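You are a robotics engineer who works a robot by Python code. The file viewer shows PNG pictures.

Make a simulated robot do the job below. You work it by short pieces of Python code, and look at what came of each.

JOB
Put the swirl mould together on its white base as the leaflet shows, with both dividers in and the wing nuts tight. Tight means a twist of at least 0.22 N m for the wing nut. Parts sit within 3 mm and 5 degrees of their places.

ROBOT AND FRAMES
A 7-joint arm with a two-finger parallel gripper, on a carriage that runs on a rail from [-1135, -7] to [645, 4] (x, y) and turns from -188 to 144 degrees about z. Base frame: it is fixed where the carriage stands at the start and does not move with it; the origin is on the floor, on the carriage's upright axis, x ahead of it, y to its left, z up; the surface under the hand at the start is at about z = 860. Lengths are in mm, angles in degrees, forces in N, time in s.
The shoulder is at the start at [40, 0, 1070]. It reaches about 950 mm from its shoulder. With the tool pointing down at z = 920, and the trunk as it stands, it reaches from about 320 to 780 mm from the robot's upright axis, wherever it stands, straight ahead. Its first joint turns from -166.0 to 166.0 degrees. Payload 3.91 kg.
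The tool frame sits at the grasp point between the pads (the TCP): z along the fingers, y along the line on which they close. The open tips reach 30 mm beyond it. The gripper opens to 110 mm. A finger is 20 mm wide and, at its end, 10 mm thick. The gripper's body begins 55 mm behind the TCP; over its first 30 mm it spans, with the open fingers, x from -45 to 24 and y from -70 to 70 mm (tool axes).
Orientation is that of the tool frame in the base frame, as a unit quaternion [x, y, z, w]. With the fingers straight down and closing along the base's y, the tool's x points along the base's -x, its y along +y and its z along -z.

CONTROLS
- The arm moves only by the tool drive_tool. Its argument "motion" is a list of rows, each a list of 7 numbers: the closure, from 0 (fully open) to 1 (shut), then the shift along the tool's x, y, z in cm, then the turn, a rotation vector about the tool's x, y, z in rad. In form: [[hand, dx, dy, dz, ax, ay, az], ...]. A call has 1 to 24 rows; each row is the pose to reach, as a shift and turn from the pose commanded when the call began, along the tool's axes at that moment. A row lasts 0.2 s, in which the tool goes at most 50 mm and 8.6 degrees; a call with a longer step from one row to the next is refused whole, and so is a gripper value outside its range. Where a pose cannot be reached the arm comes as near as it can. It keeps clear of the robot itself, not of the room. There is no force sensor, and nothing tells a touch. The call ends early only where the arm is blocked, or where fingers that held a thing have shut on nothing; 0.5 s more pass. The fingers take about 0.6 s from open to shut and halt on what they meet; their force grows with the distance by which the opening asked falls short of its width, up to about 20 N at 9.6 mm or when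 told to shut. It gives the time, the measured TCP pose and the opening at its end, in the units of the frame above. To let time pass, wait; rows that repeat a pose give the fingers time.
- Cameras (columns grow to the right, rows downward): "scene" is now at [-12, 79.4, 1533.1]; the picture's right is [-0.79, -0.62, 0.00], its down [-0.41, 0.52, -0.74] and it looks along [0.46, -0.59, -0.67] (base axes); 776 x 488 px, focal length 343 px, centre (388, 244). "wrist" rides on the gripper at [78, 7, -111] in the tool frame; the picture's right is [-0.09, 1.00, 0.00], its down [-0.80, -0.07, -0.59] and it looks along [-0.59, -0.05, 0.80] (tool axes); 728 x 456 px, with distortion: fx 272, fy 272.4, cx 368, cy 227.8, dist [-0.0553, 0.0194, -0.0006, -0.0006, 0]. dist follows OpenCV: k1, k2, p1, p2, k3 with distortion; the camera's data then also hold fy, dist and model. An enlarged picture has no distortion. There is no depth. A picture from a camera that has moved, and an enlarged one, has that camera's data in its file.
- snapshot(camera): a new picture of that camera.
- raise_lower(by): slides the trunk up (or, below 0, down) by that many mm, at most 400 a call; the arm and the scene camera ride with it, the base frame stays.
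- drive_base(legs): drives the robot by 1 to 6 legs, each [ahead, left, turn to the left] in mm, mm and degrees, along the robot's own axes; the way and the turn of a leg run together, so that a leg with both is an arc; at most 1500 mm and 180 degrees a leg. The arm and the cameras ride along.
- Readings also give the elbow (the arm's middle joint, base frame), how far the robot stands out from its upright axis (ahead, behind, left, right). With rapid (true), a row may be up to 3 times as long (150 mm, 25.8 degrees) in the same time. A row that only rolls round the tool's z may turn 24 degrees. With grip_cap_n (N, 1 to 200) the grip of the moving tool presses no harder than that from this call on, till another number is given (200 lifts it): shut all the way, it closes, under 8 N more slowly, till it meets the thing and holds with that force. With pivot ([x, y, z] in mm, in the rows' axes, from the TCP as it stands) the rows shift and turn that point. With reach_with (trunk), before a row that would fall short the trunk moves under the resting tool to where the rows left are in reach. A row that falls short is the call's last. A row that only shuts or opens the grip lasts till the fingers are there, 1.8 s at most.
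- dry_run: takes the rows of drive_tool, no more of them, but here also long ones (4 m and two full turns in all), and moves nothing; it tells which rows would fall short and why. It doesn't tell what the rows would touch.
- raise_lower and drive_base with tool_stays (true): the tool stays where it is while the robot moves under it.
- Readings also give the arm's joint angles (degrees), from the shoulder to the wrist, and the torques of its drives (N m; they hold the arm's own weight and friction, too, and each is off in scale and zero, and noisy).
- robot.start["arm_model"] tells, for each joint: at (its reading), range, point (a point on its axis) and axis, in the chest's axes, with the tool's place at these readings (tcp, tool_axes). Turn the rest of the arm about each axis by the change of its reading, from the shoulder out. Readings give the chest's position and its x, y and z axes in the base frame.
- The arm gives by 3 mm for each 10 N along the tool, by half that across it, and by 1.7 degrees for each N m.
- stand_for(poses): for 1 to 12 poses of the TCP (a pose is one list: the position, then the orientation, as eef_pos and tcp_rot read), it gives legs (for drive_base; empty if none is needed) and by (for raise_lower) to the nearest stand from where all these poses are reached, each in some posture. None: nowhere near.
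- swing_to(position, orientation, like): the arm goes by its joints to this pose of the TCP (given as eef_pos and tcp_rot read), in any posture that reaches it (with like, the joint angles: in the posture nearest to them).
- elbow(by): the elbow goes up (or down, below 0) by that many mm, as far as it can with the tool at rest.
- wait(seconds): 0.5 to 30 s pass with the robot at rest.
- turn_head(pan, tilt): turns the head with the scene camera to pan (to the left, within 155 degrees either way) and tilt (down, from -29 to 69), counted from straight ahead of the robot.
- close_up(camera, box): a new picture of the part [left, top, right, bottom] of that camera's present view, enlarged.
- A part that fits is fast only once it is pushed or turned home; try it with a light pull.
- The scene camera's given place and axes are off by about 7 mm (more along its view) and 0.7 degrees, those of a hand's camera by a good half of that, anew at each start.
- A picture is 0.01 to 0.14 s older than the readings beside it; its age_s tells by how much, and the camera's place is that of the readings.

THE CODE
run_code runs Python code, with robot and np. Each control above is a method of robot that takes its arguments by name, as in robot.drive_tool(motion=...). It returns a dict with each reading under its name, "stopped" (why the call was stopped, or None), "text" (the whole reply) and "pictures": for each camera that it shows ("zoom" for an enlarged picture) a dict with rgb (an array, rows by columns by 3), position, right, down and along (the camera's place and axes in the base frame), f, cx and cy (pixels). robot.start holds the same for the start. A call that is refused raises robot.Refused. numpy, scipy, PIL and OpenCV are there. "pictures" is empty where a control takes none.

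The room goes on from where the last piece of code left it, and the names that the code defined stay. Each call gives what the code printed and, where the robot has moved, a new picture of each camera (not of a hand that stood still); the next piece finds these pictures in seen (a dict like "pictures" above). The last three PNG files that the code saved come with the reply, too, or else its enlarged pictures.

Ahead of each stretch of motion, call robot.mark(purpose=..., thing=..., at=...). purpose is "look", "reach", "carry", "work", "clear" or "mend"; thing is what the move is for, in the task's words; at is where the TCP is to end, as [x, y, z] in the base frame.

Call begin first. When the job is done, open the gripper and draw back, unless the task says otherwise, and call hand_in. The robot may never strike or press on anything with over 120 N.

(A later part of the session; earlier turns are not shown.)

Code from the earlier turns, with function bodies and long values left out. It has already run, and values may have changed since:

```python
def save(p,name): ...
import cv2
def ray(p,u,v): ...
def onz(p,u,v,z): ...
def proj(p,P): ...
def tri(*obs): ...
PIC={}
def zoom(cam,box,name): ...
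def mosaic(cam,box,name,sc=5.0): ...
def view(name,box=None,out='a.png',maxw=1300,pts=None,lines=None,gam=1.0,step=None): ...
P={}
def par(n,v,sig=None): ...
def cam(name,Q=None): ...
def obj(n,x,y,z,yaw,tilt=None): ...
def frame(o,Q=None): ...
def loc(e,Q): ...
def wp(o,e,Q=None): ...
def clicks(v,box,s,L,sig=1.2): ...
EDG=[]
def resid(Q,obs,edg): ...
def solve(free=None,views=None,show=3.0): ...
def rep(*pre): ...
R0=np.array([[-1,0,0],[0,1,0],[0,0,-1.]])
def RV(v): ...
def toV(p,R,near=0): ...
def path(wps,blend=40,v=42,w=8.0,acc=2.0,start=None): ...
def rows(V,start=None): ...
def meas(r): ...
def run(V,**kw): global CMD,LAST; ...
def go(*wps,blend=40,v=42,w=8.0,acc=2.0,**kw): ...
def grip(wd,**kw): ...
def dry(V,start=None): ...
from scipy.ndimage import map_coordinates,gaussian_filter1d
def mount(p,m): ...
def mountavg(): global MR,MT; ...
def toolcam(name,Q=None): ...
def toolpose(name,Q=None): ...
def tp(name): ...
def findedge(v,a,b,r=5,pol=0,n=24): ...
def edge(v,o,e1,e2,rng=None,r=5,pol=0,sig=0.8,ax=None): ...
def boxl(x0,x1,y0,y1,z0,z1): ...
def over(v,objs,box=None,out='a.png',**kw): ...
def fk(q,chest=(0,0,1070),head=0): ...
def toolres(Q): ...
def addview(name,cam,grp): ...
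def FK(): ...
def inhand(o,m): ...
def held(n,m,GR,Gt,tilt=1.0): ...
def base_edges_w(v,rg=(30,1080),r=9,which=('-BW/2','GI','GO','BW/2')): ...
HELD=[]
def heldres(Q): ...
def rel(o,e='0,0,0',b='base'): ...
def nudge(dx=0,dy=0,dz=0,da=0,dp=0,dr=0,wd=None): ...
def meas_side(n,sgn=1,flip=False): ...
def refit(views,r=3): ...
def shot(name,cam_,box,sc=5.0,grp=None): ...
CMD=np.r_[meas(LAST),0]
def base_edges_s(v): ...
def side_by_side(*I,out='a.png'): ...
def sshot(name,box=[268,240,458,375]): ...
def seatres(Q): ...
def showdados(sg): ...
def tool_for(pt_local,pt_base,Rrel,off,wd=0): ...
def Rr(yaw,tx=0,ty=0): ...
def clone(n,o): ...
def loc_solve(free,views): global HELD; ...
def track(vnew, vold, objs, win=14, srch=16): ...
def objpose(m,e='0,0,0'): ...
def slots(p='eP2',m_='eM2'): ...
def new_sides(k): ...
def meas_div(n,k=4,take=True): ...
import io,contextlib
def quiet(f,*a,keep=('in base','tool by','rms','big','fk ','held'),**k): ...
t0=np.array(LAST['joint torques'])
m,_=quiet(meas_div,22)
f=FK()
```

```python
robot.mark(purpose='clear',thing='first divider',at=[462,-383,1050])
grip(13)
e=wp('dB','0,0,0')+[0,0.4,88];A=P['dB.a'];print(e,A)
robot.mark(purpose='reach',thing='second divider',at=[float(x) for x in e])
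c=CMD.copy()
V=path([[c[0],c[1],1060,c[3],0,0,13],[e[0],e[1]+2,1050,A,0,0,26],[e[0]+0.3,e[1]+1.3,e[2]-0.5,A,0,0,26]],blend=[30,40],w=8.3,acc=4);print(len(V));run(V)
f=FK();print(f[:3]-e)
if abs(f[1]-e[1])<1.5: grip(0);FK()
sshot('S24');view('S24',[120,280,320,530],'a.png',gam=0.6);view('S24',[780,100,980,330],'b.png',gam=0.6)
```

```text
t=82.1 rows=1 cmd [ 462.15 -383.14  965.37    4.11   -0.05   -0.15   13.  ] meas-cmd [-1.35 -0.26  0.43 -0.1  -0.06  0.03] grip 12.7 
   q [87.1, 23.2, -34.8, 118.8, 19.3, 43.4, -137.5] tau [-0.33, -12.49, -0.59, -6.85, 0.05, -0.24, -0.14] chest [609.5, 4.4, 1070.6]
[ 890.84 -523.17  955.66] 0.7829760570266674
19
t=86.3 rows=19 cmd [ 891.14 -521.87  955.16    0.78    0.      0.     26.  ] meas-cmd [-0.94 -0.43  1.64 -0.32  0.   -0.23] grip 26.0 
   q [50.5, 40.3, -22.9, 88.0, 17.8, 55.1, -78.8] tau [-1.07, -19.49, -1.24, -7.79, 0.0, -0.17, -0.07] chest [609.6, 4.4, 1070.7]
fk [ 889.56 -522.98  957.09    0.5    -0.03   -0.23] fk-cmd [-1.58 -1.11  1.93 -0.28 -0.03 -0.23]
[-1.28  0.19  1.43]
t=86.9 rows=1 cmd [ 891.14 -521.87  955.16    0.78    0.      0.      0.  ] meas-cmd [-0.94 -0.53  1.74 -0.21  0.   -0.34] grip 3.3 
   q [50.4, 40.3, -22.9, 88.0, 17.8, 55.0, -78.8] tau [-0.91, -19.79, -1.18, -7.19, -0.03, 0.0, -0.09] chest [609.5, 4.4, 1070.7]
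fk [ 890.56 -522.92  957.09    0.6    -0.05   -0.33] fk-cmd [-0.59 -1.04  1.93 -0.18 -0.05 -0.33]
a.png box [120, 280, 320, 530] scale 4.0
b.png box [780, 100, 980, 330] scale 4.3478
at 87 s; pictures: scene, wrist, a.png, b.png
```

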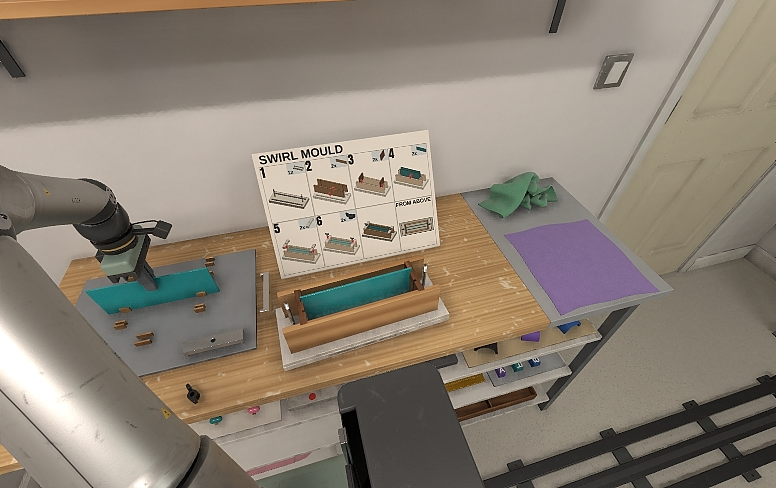

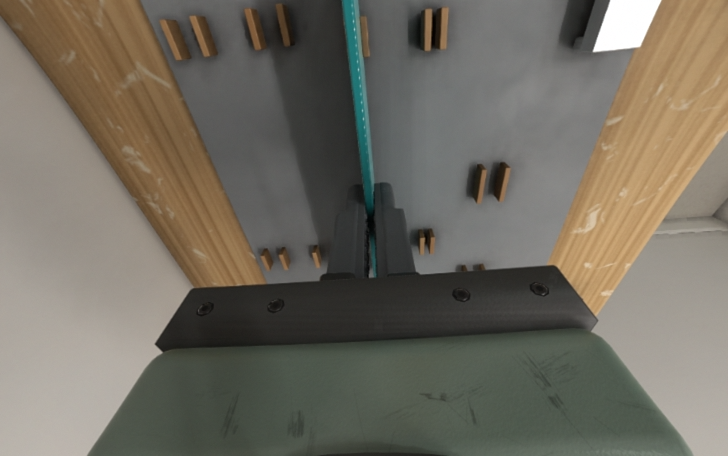

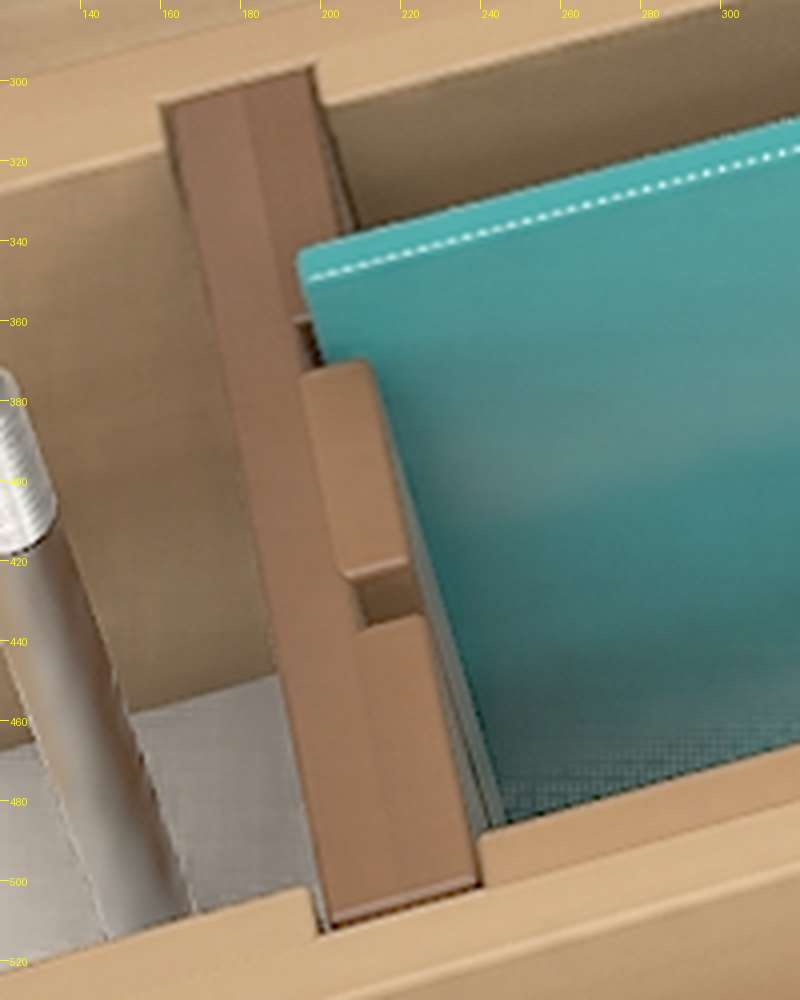

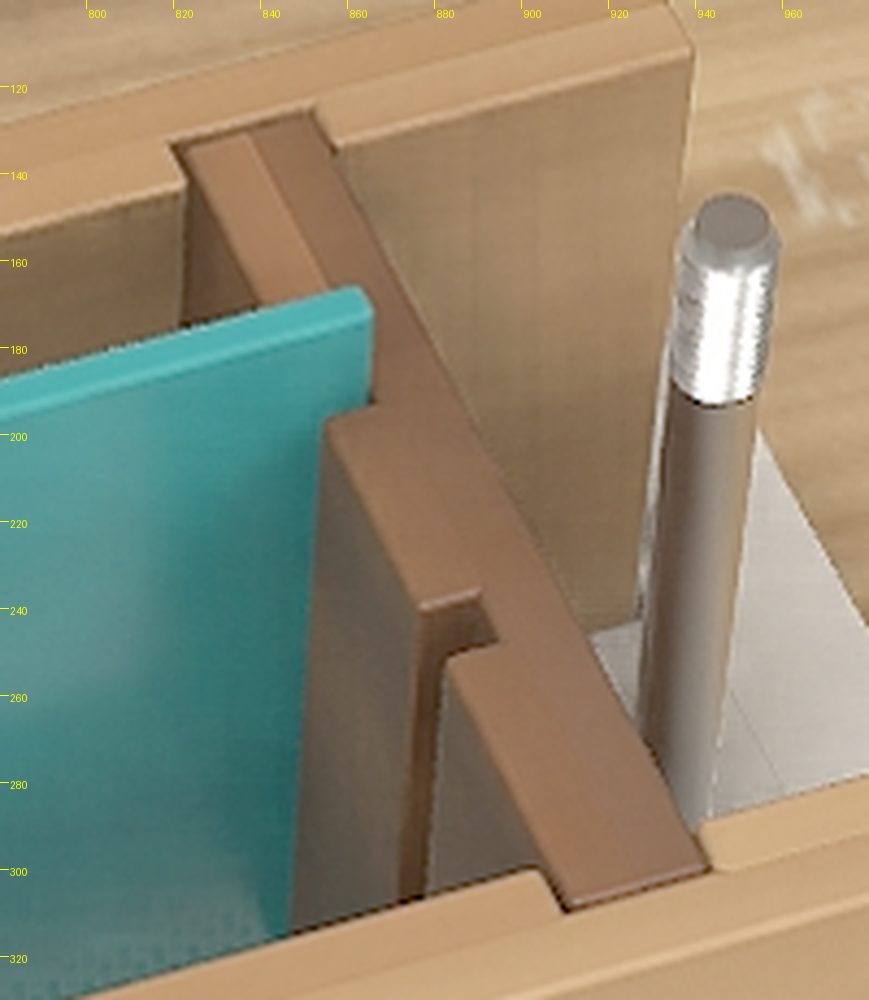

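```python
m=FK();GR,Gt=inhand('dB',m);Gt[1]=0;Gt[0]-=0.3;GR=np.round(GR);print(Gt)
off=np.array([0,0.1,0.4,0.05,0,0.15])
h=tool_for([0,0,0],[0.1,11.95,74.5+3.5],Rr(0.05),off);print(h)
robot.mark(purpose='carry',thing='second divider',at=[float(h[0]),float(h[1]),975])
c=CMD.copy();h1=h.copy();h1[2]=1103
def tail(V,ds=(9,4.5,2,0.7,0)):
    h=V[-1];d=np.linalg.norm(V[:,:3]-h[:3],axis=1);k=np.where(d>ds[0]*1.5)[0][-1]
    return np.vstack([V[:k+1]]+[h+(V[k]-h)*x/d[k] for x in ds])
V=tail(path([[c[0],c[1]-0.7,1065,c[3],0,0,0],[700,-420,1106,3,0,0,0],h1,h],blend=[45,60,20],v=42,acc=5));print(len(V),V[-8:])
run(V);f=FK();objpose(f)
def meas_div(n,k=4,take=True):
    w,s,o=f'W{n}',f'S{n}',f'd{n}'
    if take: shot(w,'wrist',[250,0,500,290],5);sshot(s,[268,225,458,375])
    for it,r in enumerate((7,3)):
        edge(w,f'sN{k}','100,ST/2,SH','-100,ST/2,SH',(30,930),ax=1,r=r,sig=1.2)
        edge(w,f'sF{k}','-100,-ST/2,SH','100,-ST/2,SH',(30,1100),ax=1,r=r,sig=1.2)
        loc_solve(['g'+w],[w])
    held(o,toV(*toolpose(w)[::-1],CMD[3]),GR,Gt)
    edge(w,o,'-100,-VT/2,VH','100,-VT/2,VH',(30,900),r=6,ax=1,sig=1.5);edge(w,o,'-100,VT/2,0','100,VT/2,0',(30,900),r=4,ax=1,sig=1.0)
    base_edges_s(s)
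    for e in [('-100,VT/2,0','100,VT/2,0'),('VL/2,VT/2,25','VL/2,VT/2,VH'),('-VL/2,VT/2,35','-VL/2,VT/2,VH'),('40,-VT/2,VH','VL/2,-VT/2,VH'),('-50,-VT/2,VH','-VL/2,-VT/2,VH')]: edge(s,o,*e,r=5,sig=0.6)
    HELD.append((w,o,0));loc_solve(['g'+w,'g'+s,o],[w,s]);m=tp(w);rel(o,'VL/2,0,0');rel(o,'-VL/2,0,0');return m,rel(o)
m,_=meas_div(25)
over('W25',['d25','sF4','sN4'],None,'b.png',gam=0.7)
side_by_side(view('S25',[170,460,290,580],None,maxw=640,gam=0.6),view('S25',[820,270,940,390],None,maxw=640,gam=0.6))
```

```text
fk [ 890.56 -522.92  957.09    0.6    -0.05   -0.33] fk-cmd [-0.59 -1.04  1.93 -0.18 -0.05 -0.33]
[-0.5   0.   89.43]
[ 459.17 -357.19 1052.89    4.17    0.     -0.15    0.  ]
23 [[ 479.49 -362.5  1103.25    4.07    0.     -0.14    0.  ]
 [ 459.63 -357.31 1088.68    4.17    0.     -0.15    0.  ]
 [ 459.17 -357.19 1068.81    4.17    0.     -0.15    0.  ]
 [ 459.17 -357.19 1061.89    4.17    0.     -0.15    0.  ]
 [ 459.17 -357.19 1057.39    4.17    0.     -0.15    0.  ]
 [ 459.17 -357.19 1054.89    4.17    0.     -0.15    0.  ]
 [ 459.17 -357.19 1053.59    4.17    0.     -0.15    0.  ]
 [ 459.17 -357.19 1052.89    4.17    0.     -0.15    0.  ]]
t=91.9 rows=23 cmd [ 459.17 -357.19 1052.89    4.17    0.     -0.15    0.  ] meas-cmd [ 0.33  0.99 -0.19  0.07 -0.11  0.03] grip 3.3 
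   q [77.4, 12.1, -45.7, 117.3, 10.8, 54.6, -132.6] tau [-0.14, -9.13, -0.11, -7.97, 0.09, -0.24, -0.11] chest [609.5, 4.4, 1070.5]
fk [ 458.72 -357.4  1053.03    4.26   -0.09   -0.15] fk-cmd [-0.45 -0.21  0.14  0.08 -0.09  0.  ]
held 0,0,0 in base [-0.23 11.45 77.74] ypr [ 0.08 -0.09 -0.15]
W25 sN4 100,ST/2,SH -100,ST/2,SH inl 0.88 off [2.5 2. ]
W25 sF4 -100,-ST/2,SH 100,-ST/2,SH inl 0.96 off [1.5 1.7]
rms 0.2
W25 sN4 100,ST/2,SH -100,ST/2,SH inl 0.88 off [0.2 0.1]
W25 sF4 -100,-ST/2,SH 100,-ST/2,SH inl 0.96 off [-0.3  0.4]
rms 0.2
W25 d25 -100,-VT/2,VH 100,-VT/2,VH inl 1.0 off [6.2 3.7]
W25 d25 -100,VT/2,0 100,VT/2,0 inl 1.0 off [-1.2 -1.5]
S25 base -150,GO,0 150,GO,0 inl 1.0 off [-0.5 -0.7]
S25 base BL/2,-BW/2,0 BL/2,BW/2,0 inl 1.0 off [0.1 0. ]
S25 base -BL/2,-50,0 -BL/2,-22,0 inl 1.0 off [0.3 0.3]
S25 base -BL/2,30,0 -BL/2,BW/2,0 inl 1.0 off [ 0.6 -0.4]
S25 d25 -100,VT/2,0 100,VT/2,0 inl 1.0 off [-0.5 -0.5]
S25 d25 VL/2,VT/2,25 VL/2,VT/2,VH inl 1.0 off [-1.9 -0.8]
S25 d25 -VL/2,VT/2,35 -VL/2,VT/2,VH inl 1.0 off [ 0.6 -0.2]
S25 d25 40,-VT/2,VH VL/2,-VT/2,VH inl 1.0 off [-0.3 -0.2]
S25 d25 -50,-VT/2,VH -VL/2,-VT/2,VH inl 0.62 off [-8.3 -1. ]
rms 1.56
  big ('S25', 'd25', '-50,-VT/2,VH') -VL/2,-VT/2,VH [-7.1  0.6]
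tool by vision [ 458.78 -357.09 1053.23    4.28    0.02   -0.12] vis-cmd [-0.39  0.11  0.34  0.11  0.02  0.03] vis-meas [-0.72 -0.89  0.53  0.04  0.13  0.  ]
d25 in base [117.93  12.38  78.29] ypr [0.17 0.12 0.14]
d25 in base [-118.48   11.66   78.79] ypr [0.17 0.12 0.14]
d25 in base [-0.27 12.02 78.54] ypr [0.17 0.12 0.14]
b.png box [0, 0, 1321, 1493] scale 0.6698
at 92 s; pictures: scene, wrist, b.png, a.png
```

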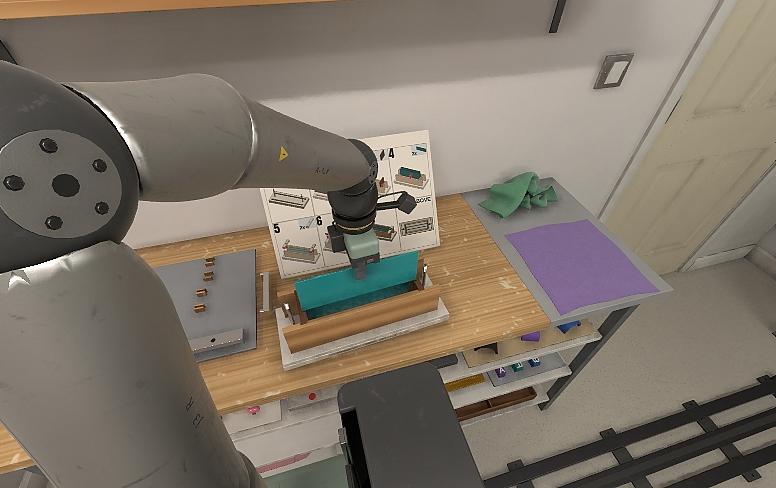

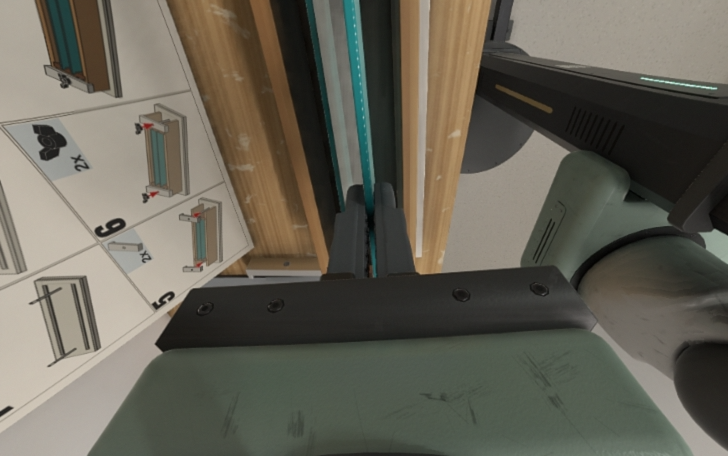

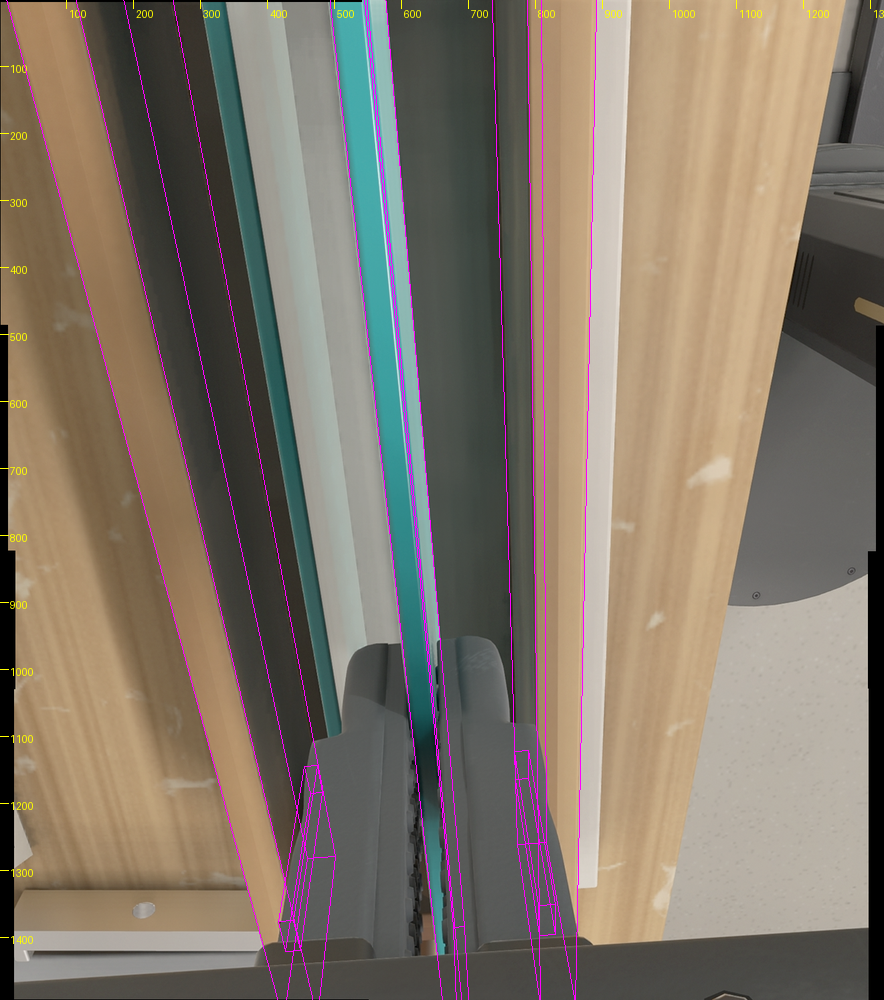

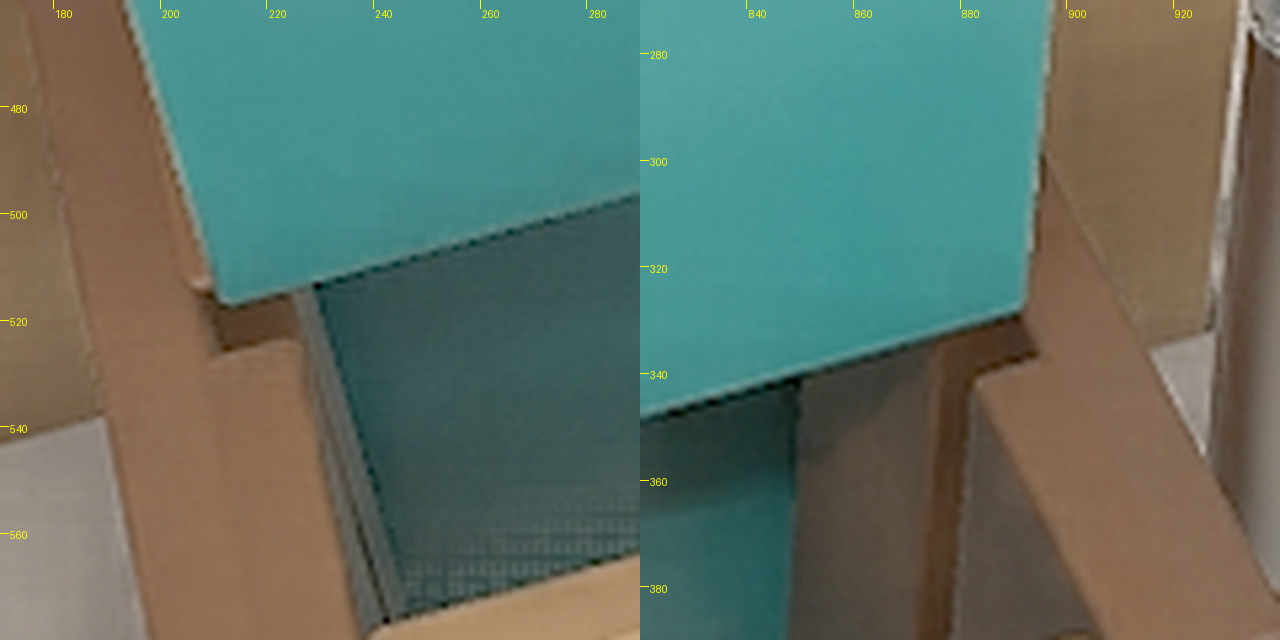

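```python
t0=np.array(LAST['joint torques'])
run([nudge(0.15,0.05,z,-0.05,0) for z in (-1,-2.5,-4,-6,-9)]);f=FK();x=objpose(f);dt=np.array(LAST['joint torques'])-t0;print('dtau',dt)
sshot('S26',[268,225,458,375])
held('d26',f,GR,Gt);edge('S26','d26','-100,VT/2,0','100,VT/2,0',r=14);pts=EDG[-1][4]
o=resid(P,[],[EDG[-1]])[0]*0.8;print(o)
if x[2]<71 and abs(dt[3])<1.0 and np.abs(o).max()<3.5:
    go(nudge(0.1,0.2,-x[2]-0.8),v=12,acc=4);f=FK();objpose(f);print('dtau',np.array(LAST['joint torques'])-t0)
sshot('S27');view('S27')
```

```text
t=93.2 rows=5 cmd [ 459.32 -357.13 1043.89    4.12    0.     -0.15    0.  ] meas-cmd [-0.22 -0.97 -0.79  0.12 -0.11  0.15] grip 3.3 
   q [77.8, 13.0, -45.4, 118.1, 11.7, 53.3, -133.3] tau [-1.29, -9.55, -0.33, -8.53, -0.02, -0.2, -0.09] chest [609.5, 4.3, 1070.5]
fk [ 459.41 -357.03 1043.57    4.19   -0.13   -0.06] fk-cmd [ 0.09  0.1  -0.32  0.07 -0.13  0.09]
held 0,0,0 in base [ 0.55 11.91 68.28] ypr [ 0.02 -0.13 -0.06]
dtau [-1.15 -0.42 -0.22 -0.56 -0.11  0.04  0.02]
S26 d26 -100,VT/2,0 100,VT/2,0 inl 1.0 off [ 0.4 -0.3]
[ 0.35 -0.29]
t=95.3 rows=10 cmd [ 459.4  -356.93  974.81    4.12    0.     -0.15    0.  ] meas-cmd [-0.9  -0.77  1.69  0.12 -0.11  0.03] grip 3.3 
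   q [82.8, 20.4, -41.1, 122.3, 19.6, 43.7, -140.3] tau [-0.06, -9.55, -0.53, -6.5, 0.06, -0.5, -0.1] chest [609.6, 4.6, 1070.6]
fk [ 458.84 -357.65  975.63    4.21   -0.1    -0.13] fk-cmd [-0.56 -0.72  0.83  0.09 -0.1   0.02]
held 0,0,0 in base [-0.11 11.22  0.34] ypr [ 0.04 -0.1  -0.13]
dtau [ 0.08 -0.42 -0.42  1.47 -0.03 -0.26  0.01]
a.png box [0, 0, 1145, 812] scale 1.1354
at 95 s; pictures: scene, wrist, a.png
```

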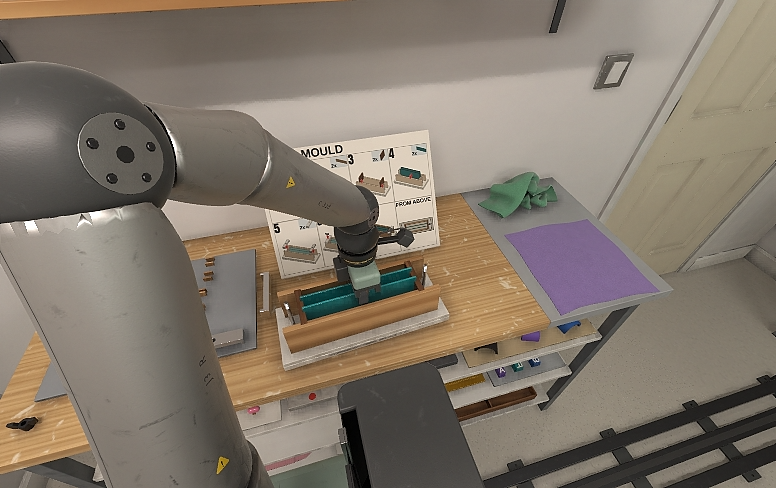

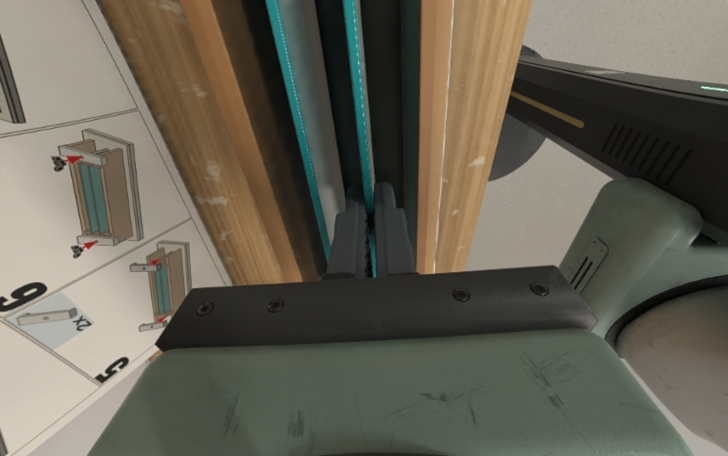

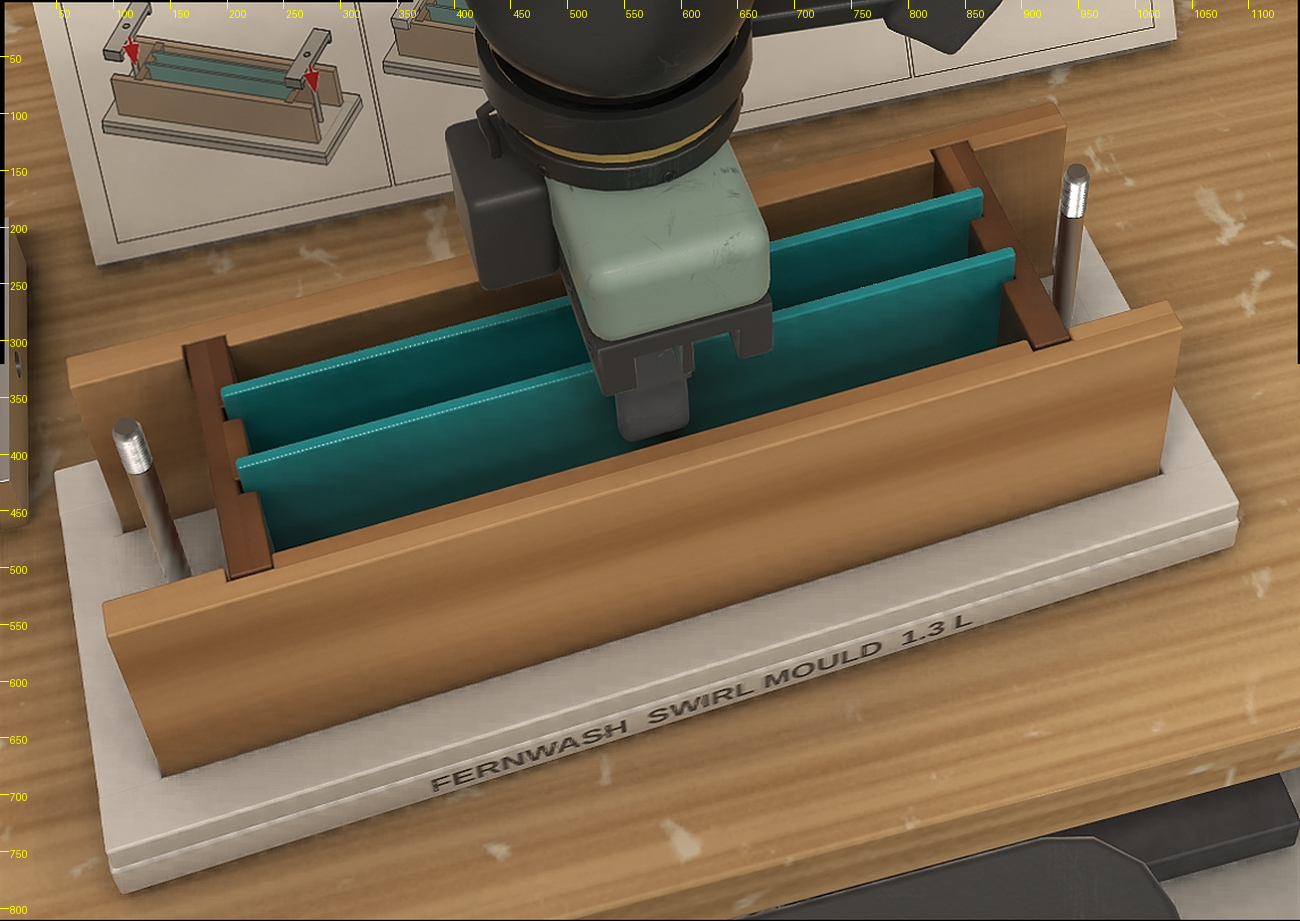

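```python
robot.mark(purpose='clear',thing='second divider',at=[459,-357,1055])
grip(12.5)
rep('c1','c2')
e=wp('c1','1.0,0,20');A=P['c1.a'];print(e,A)
robot.mark(purpose='reach',thing='first clamp bar',at=[float(x) for x in e])
c=CMD.copy()
V=tail(path([[c[0],c[1],1062,c[3],0,0,12.5],[e[0],e[1]+1,1050,A,0,0,44],[e[0]+0.3,e[1]+0.8,e[2]-0.3,A,0,0,44]],blend=[30,55],w=8.3,acc=3),(6,2,0));print(len(V));run(V)
f=FK();print(f[:3]-e)
shot('W28','wrist',[250,0,500,290],4);over('W28',['c1'],None,'a.png')
```

```text
t=95.9 rows=1 cmd [ 459.4  -356.93  974.81    4.12    0.     -0.15   12.5 ] meas-cmd [-1.4   0.33 -0.91  0.12 -0.11  0.03] grip 12.7 
   q [83.0, 20.6, -41.0, 122.3, 19.8, 43.5, -140.5] tau [-0.57, -11.85, -0.86, -6.73, 0.01, -0.19, -0.1] chest [609.5, 4.5, 1070.4]
c1.x=768.96(0.36) c1.y=-378.01(0.31) c1.a=0.76(0.13) c1.z=887.00(0.75)
c2.x=656.95(0.39) c2.y=-482.83(0.37) c2.a=88.92(0.11) c2.z=885.46(0.85)
[ 769.96 -378.    907.  ] 0.7627732429680962
17
t=99.8 rows=17 cmd [ 770.26 -377.2   906.7     0.76    0.      0.     44.  ] meas-cmd [-1.96  0.7   0.3   0.04  0.11  0.23] grip 42.6 
   q [52.2, 25.2, -24.1, 126.4, 19.0, 31.9, -90.9] tau [-0.54, -13.52, -0.09, -5.73, 0.04, -0.2, -0.09] chest [609.5, 4.4, 1070.1]
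fk [ 768.38 -377.25  907.03    0.76    0.14    0.09] fk-cmd [-1.88 -0.05  0.33 -0.01  0.14  0.09]
[-1.58  0.75  0.03]
a.png box [0, 0, 1058, 1194] scale 0.8375
at 100 s; pictures: scene, wrist, a.png
```

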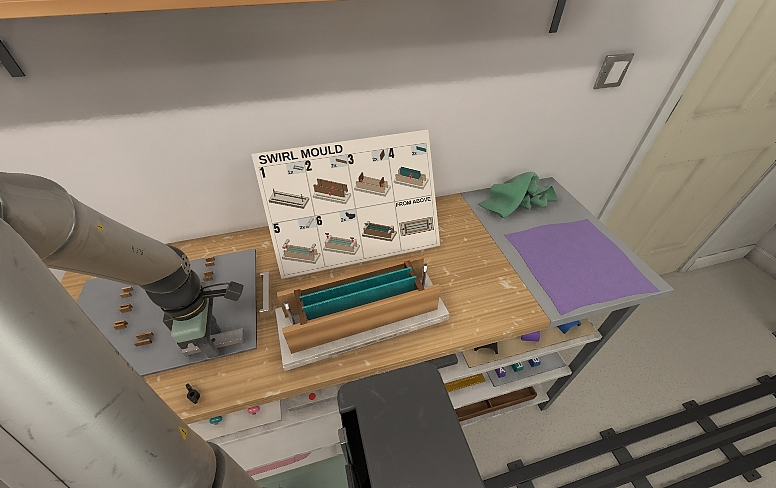

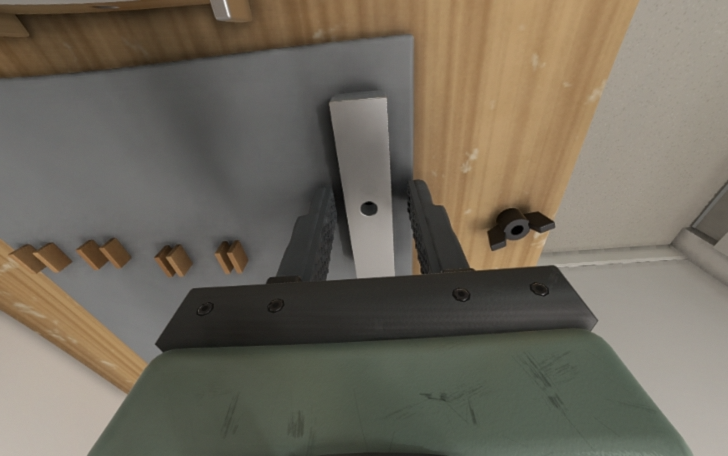

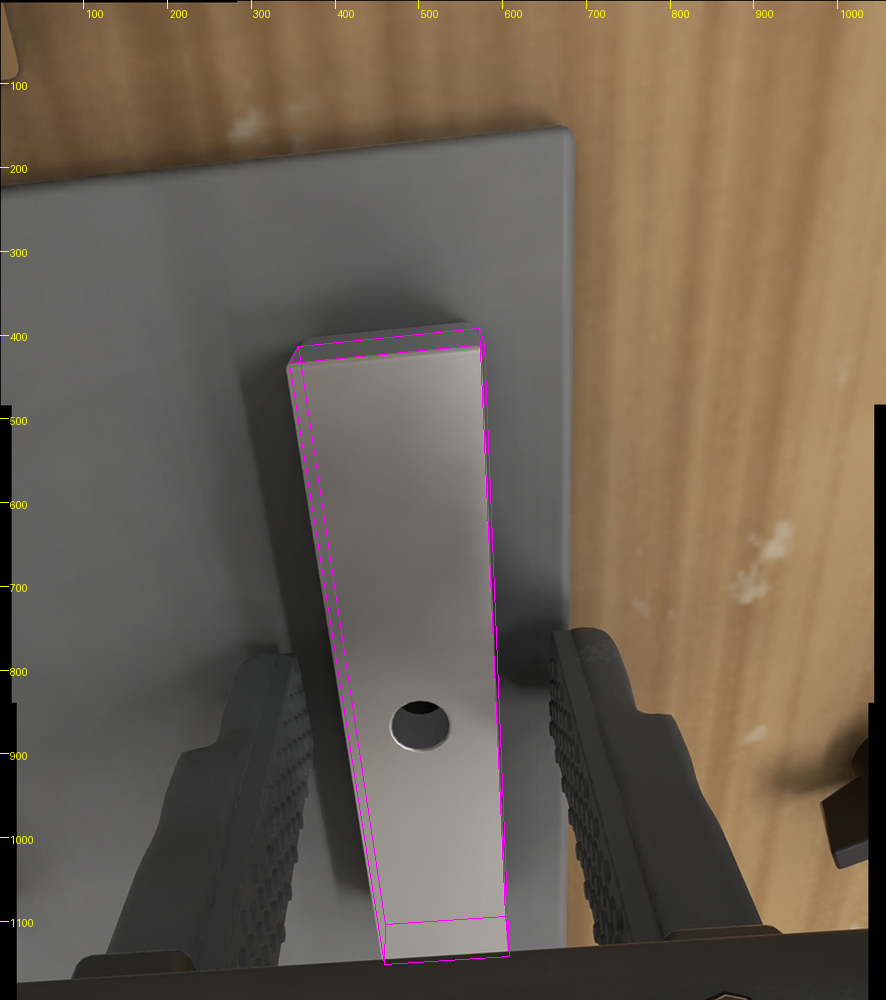

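```python
shot('W28n','wrist',[465,185,586,261],6,grp='gW28')
clicks('W28',[0,0],0.8375,dict(c1={'-CL/2,-CW/2,0':(286,367),'-CL/2,CW/2,0':(481,348),'0,0,0':(420,726)},mat={'-ML/2,MW/2,0':(572,127)}),sig=1.5)
a=CMD.copy();a[0]+=0.8;a[1]-=0.4;a[6]=0
run([a]);
if LAST['grip_width']>27: grip(0)
f=FK()
shot('W29','wrist',[290,70,450,290],6)
def ellipse(v,c,a,b,r=6,n=72,arcs=None):
    im=PIC[v]['rgb'];pts=[]
    for t in np.linspace(0,360,n,endpoint=False):
        if arcs and not any(lo<=t<=hi for lo,hi in arcs): continue
        t=np.radians(t);p=np.array(c)+[a*np.cos(t),b*np.sin(t)];nn=np.array([np.cos(t)/a,np.sin(t)/b]);nn/=np.linalg.norm(nn)
        ss=np.arange(-r-3,r+3,0.25);q=p+ss[:,None]*nn-0.5
        pr=np.stack([map_coordinates(im[...,k],[q[:,1],q[:,0]],order=1,output=float) for k in range(3)],1)
        g=np.linalg.norm(gaussian_filter1d(pr,3,axis=0,order=1),axis=1)*(np.abs(ss)<=r);pts.append(p+ss[g.argmax()]*nn)
    return cv2.fitEllipse(np.array(pts,np.float32))
view('W29',None,'a.png',gam=0.7);view('W28n',None,'b.png',gam=0.5);view('W15',[1700,450,2150,850],'c.png',gam=0.5)
```

```text
t=100.3 rows=1 cmd [ 771.06 -377.6   906.7     0.76    0.      0.      0.  ] meas-cmd [0.14 0.8  0.   0.15 0.11 0.23] grip 25.4 
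   q [52.1, 25.2, -24.0, 126.3, 19.0, 31.9, -90.8] tau [-0.79, -13.04, -0.2, -6.15, -0.04, -0.17, -0.03] chest [609.5, 4.4, 1070.1]
fk [ 770.05 -377.59  907.29    0.86    0.08    0.02] fk-cmd [-1.02  0.01  0.59  0.1   0.08  0.02]
a.png box [0, 0, 993, 1340] scale 0.7463
b.png box [0, 0, 763, 475] scale 1.7038
c.png box [1700, 450, 2150, 850] scale 2.5
at 100 s; pictures: scene, wrist, a.png, b.png, c.png
```

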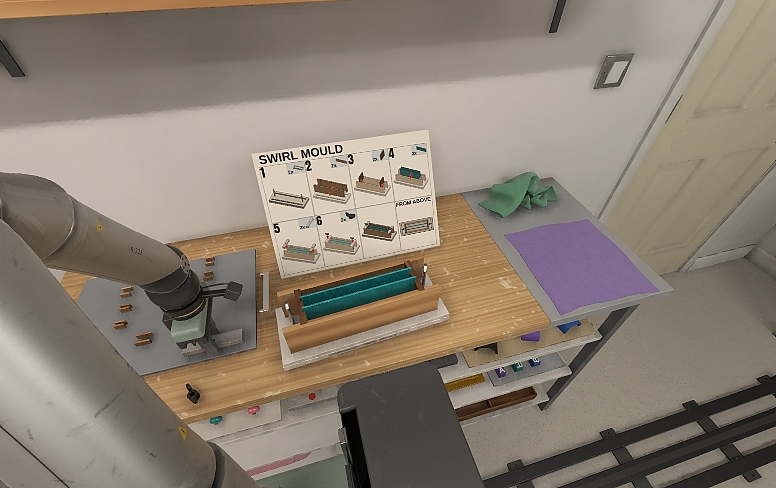

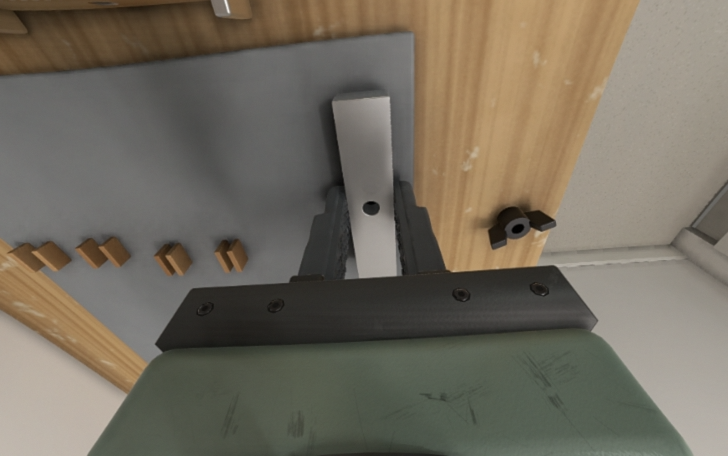

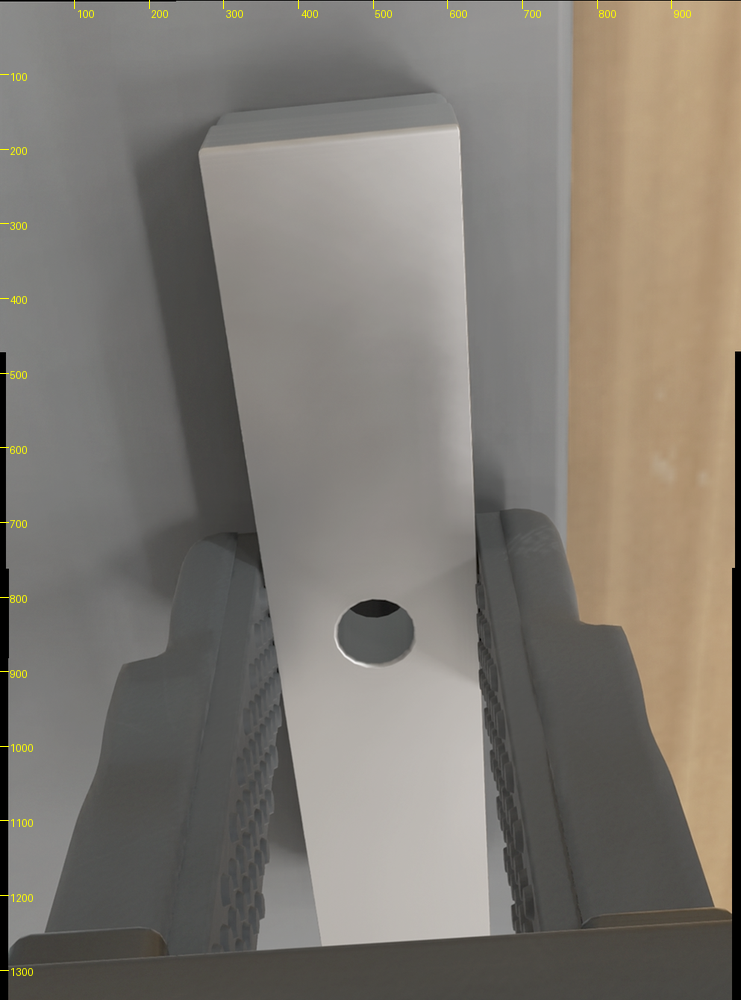

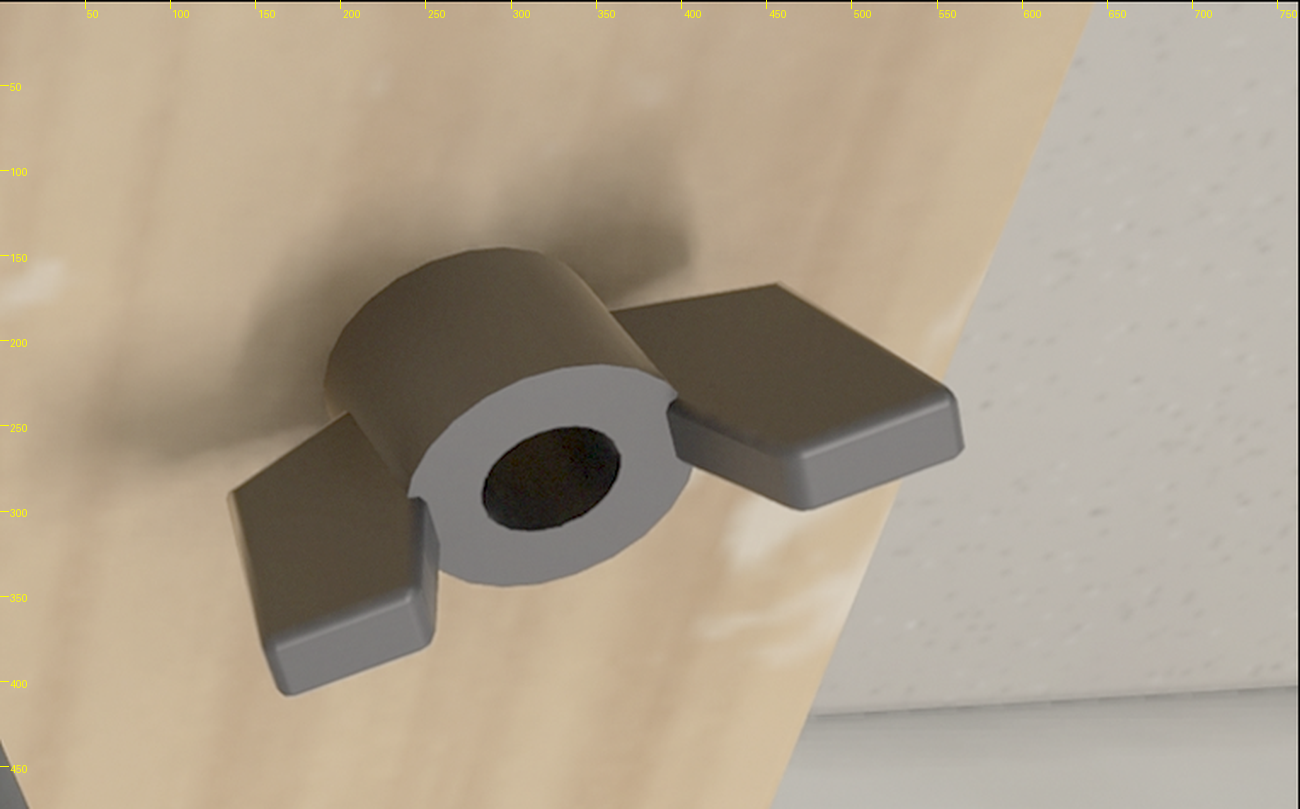

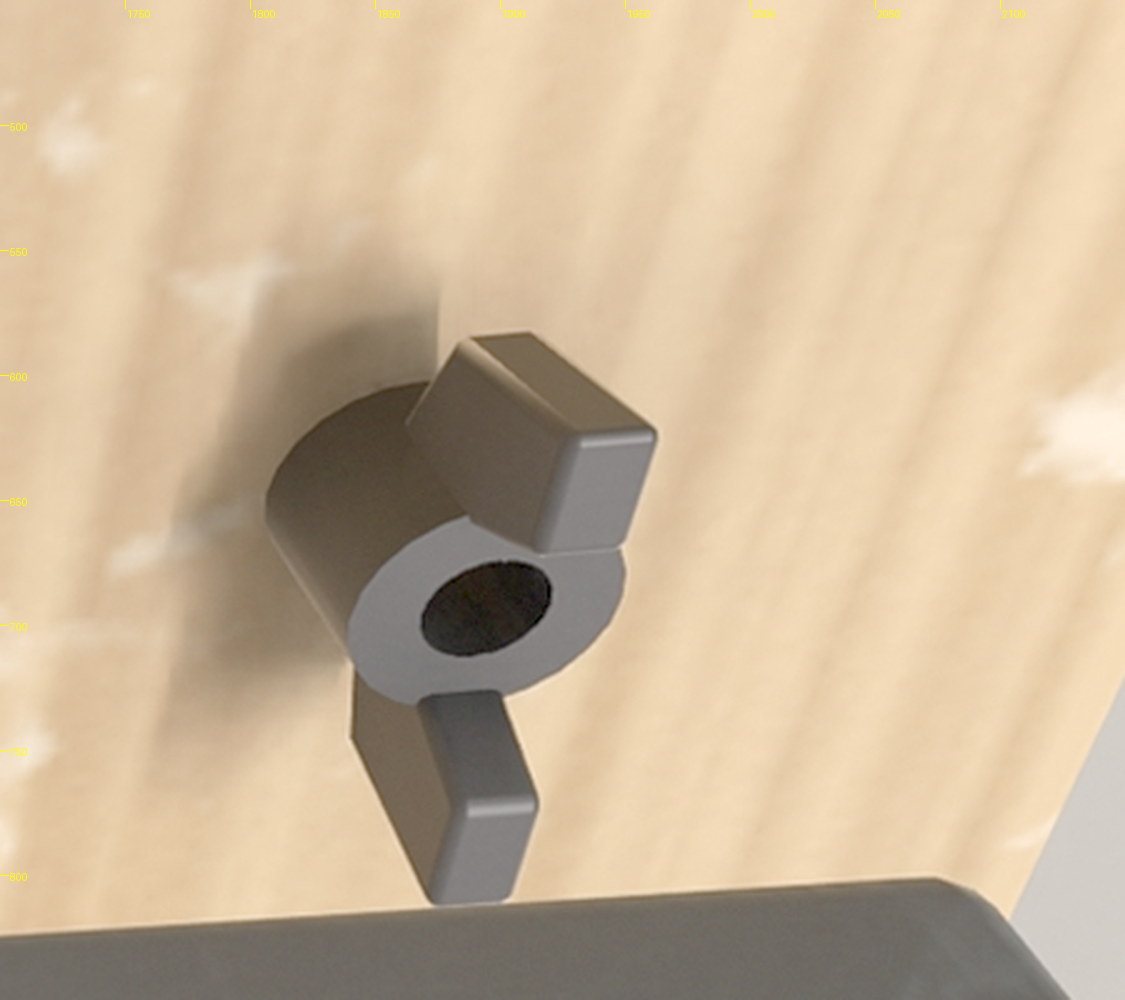

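```python
k=toolcam('W29')
for X,Y in [(375,633),(335,635),(415,631),(199,152),(459,127)]:
    o,d=ray(k,(X+.5)/.7463,(Y+.5)/.7463);print(o+d*(20.1-o[2])/d[2])
o,d=ray(k,375.5/.7463,633.5/.7463);Gt=o+d*(20.1-o[2])/d[2];GR=R0.copy()
off=np.array([-1.3,0.8,0.2,-0.1,0,0.1])
h=tool_for([0,0,0],[-P['SX'],-0.3,115.5],Rr(-90),off);print(h)
robot.mark(purpose='carry',thing='first clamp bar',at=[float(h[0]),float(h[1]),993])
c=CMD.copy();h1=h.copy();h1[2]=1062
V=tail(path([[c[0],c[1],1065,c[3]-8,0,0,0],h1,h],blend=[70,20],v=44,w=8.3,acc=4),(7,3,1,0));V[:2,3]=c[3];print(len(V),V[:9])
run(V);f=FK();objpose(f)
shot('W30','wrist',[250,60,520,290],5);sshot('S30',[340,225,470,345])
held('c30',f,GR,Gt,tilt=2)
over('W30',['base','c30','sF4','sN4'],out='a.png');over('S30',['base','c30'],out='b.png');view('W30',None,'c.png',gam=0.7)
```

```text
[-0.88 -0.21 20.1 ]
[-0.71 -5.29 20.1 ]
[-1.04  4.86 20.1 ]
[ 56.91 -12.92  20.1 ]
[56.84 12.9  20.1 ]
[ 318.12 -379.69 1021.25  -85.73    0.     -0.1     0.  ]
21 [[ 771.06 -377.6   911.66    0.76    0.      0.      0.  ]
 [ 771.06 -377.6   926.54    0.76    0.      0.      0.  ]
 [ 771.06 -377.6   951.34   -1.49    0.      0.      0.  ]
 [ 771.06 -377.6   986.07   -3.25    0.      0.      0.  ]
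 [ 766.16 -377.62 1027.1    -6.17    0.     -0.      0.  ]
 [ 739.08 -377.75 1057.42  -12.41    0.     -0.01    0.  ]
 [ 698.28 -377.93 1064.52  -19.85    0.     -0.02    0.  ]
 [ 656.49 -378.13 1064.24  -27.09    0.     -0.03    0.  ]
 [ 614.71 -378.32 1063.96  -34.33    0.     -0.03    0.  ]]
t=104.7 rows=21 cmd [ 318.12 -379.69 1021.25  -85.73    0.     -0.1     0.  ] meas-cmd [-0.82 -0.21 -1.65 -0.14  0.17 -0.06] grip 25.4 
   q [92.8, 33.8, -52.5, 100.6, 30.2, 60.8, -69.5] tau [-0.98, -15.43, -3.61, -7.71, -0.04, -0.19, -0.05] chest [609.5, 4.3, 1070.1]
fk [ 317.4  -379.44 1021.6   -85.97    0.05   -0.17] fk-cmd [-0.72  0.25  0.35 -0.25  0.05 -0.07]
held 0,0,0 in base [-143.7    -0.87  115.65] ypr [-90.15   0.05  -0.17]
a.png box [0, 0, 1404, 1179] scale 0.8482
b.png box [0, 0, 785, 722] scale 1.385
c.png box [0, 0, 1404, 1179] scale 0.8482
at 105 s; pictures: scene, wrist, a.png, b.png, c.png
```

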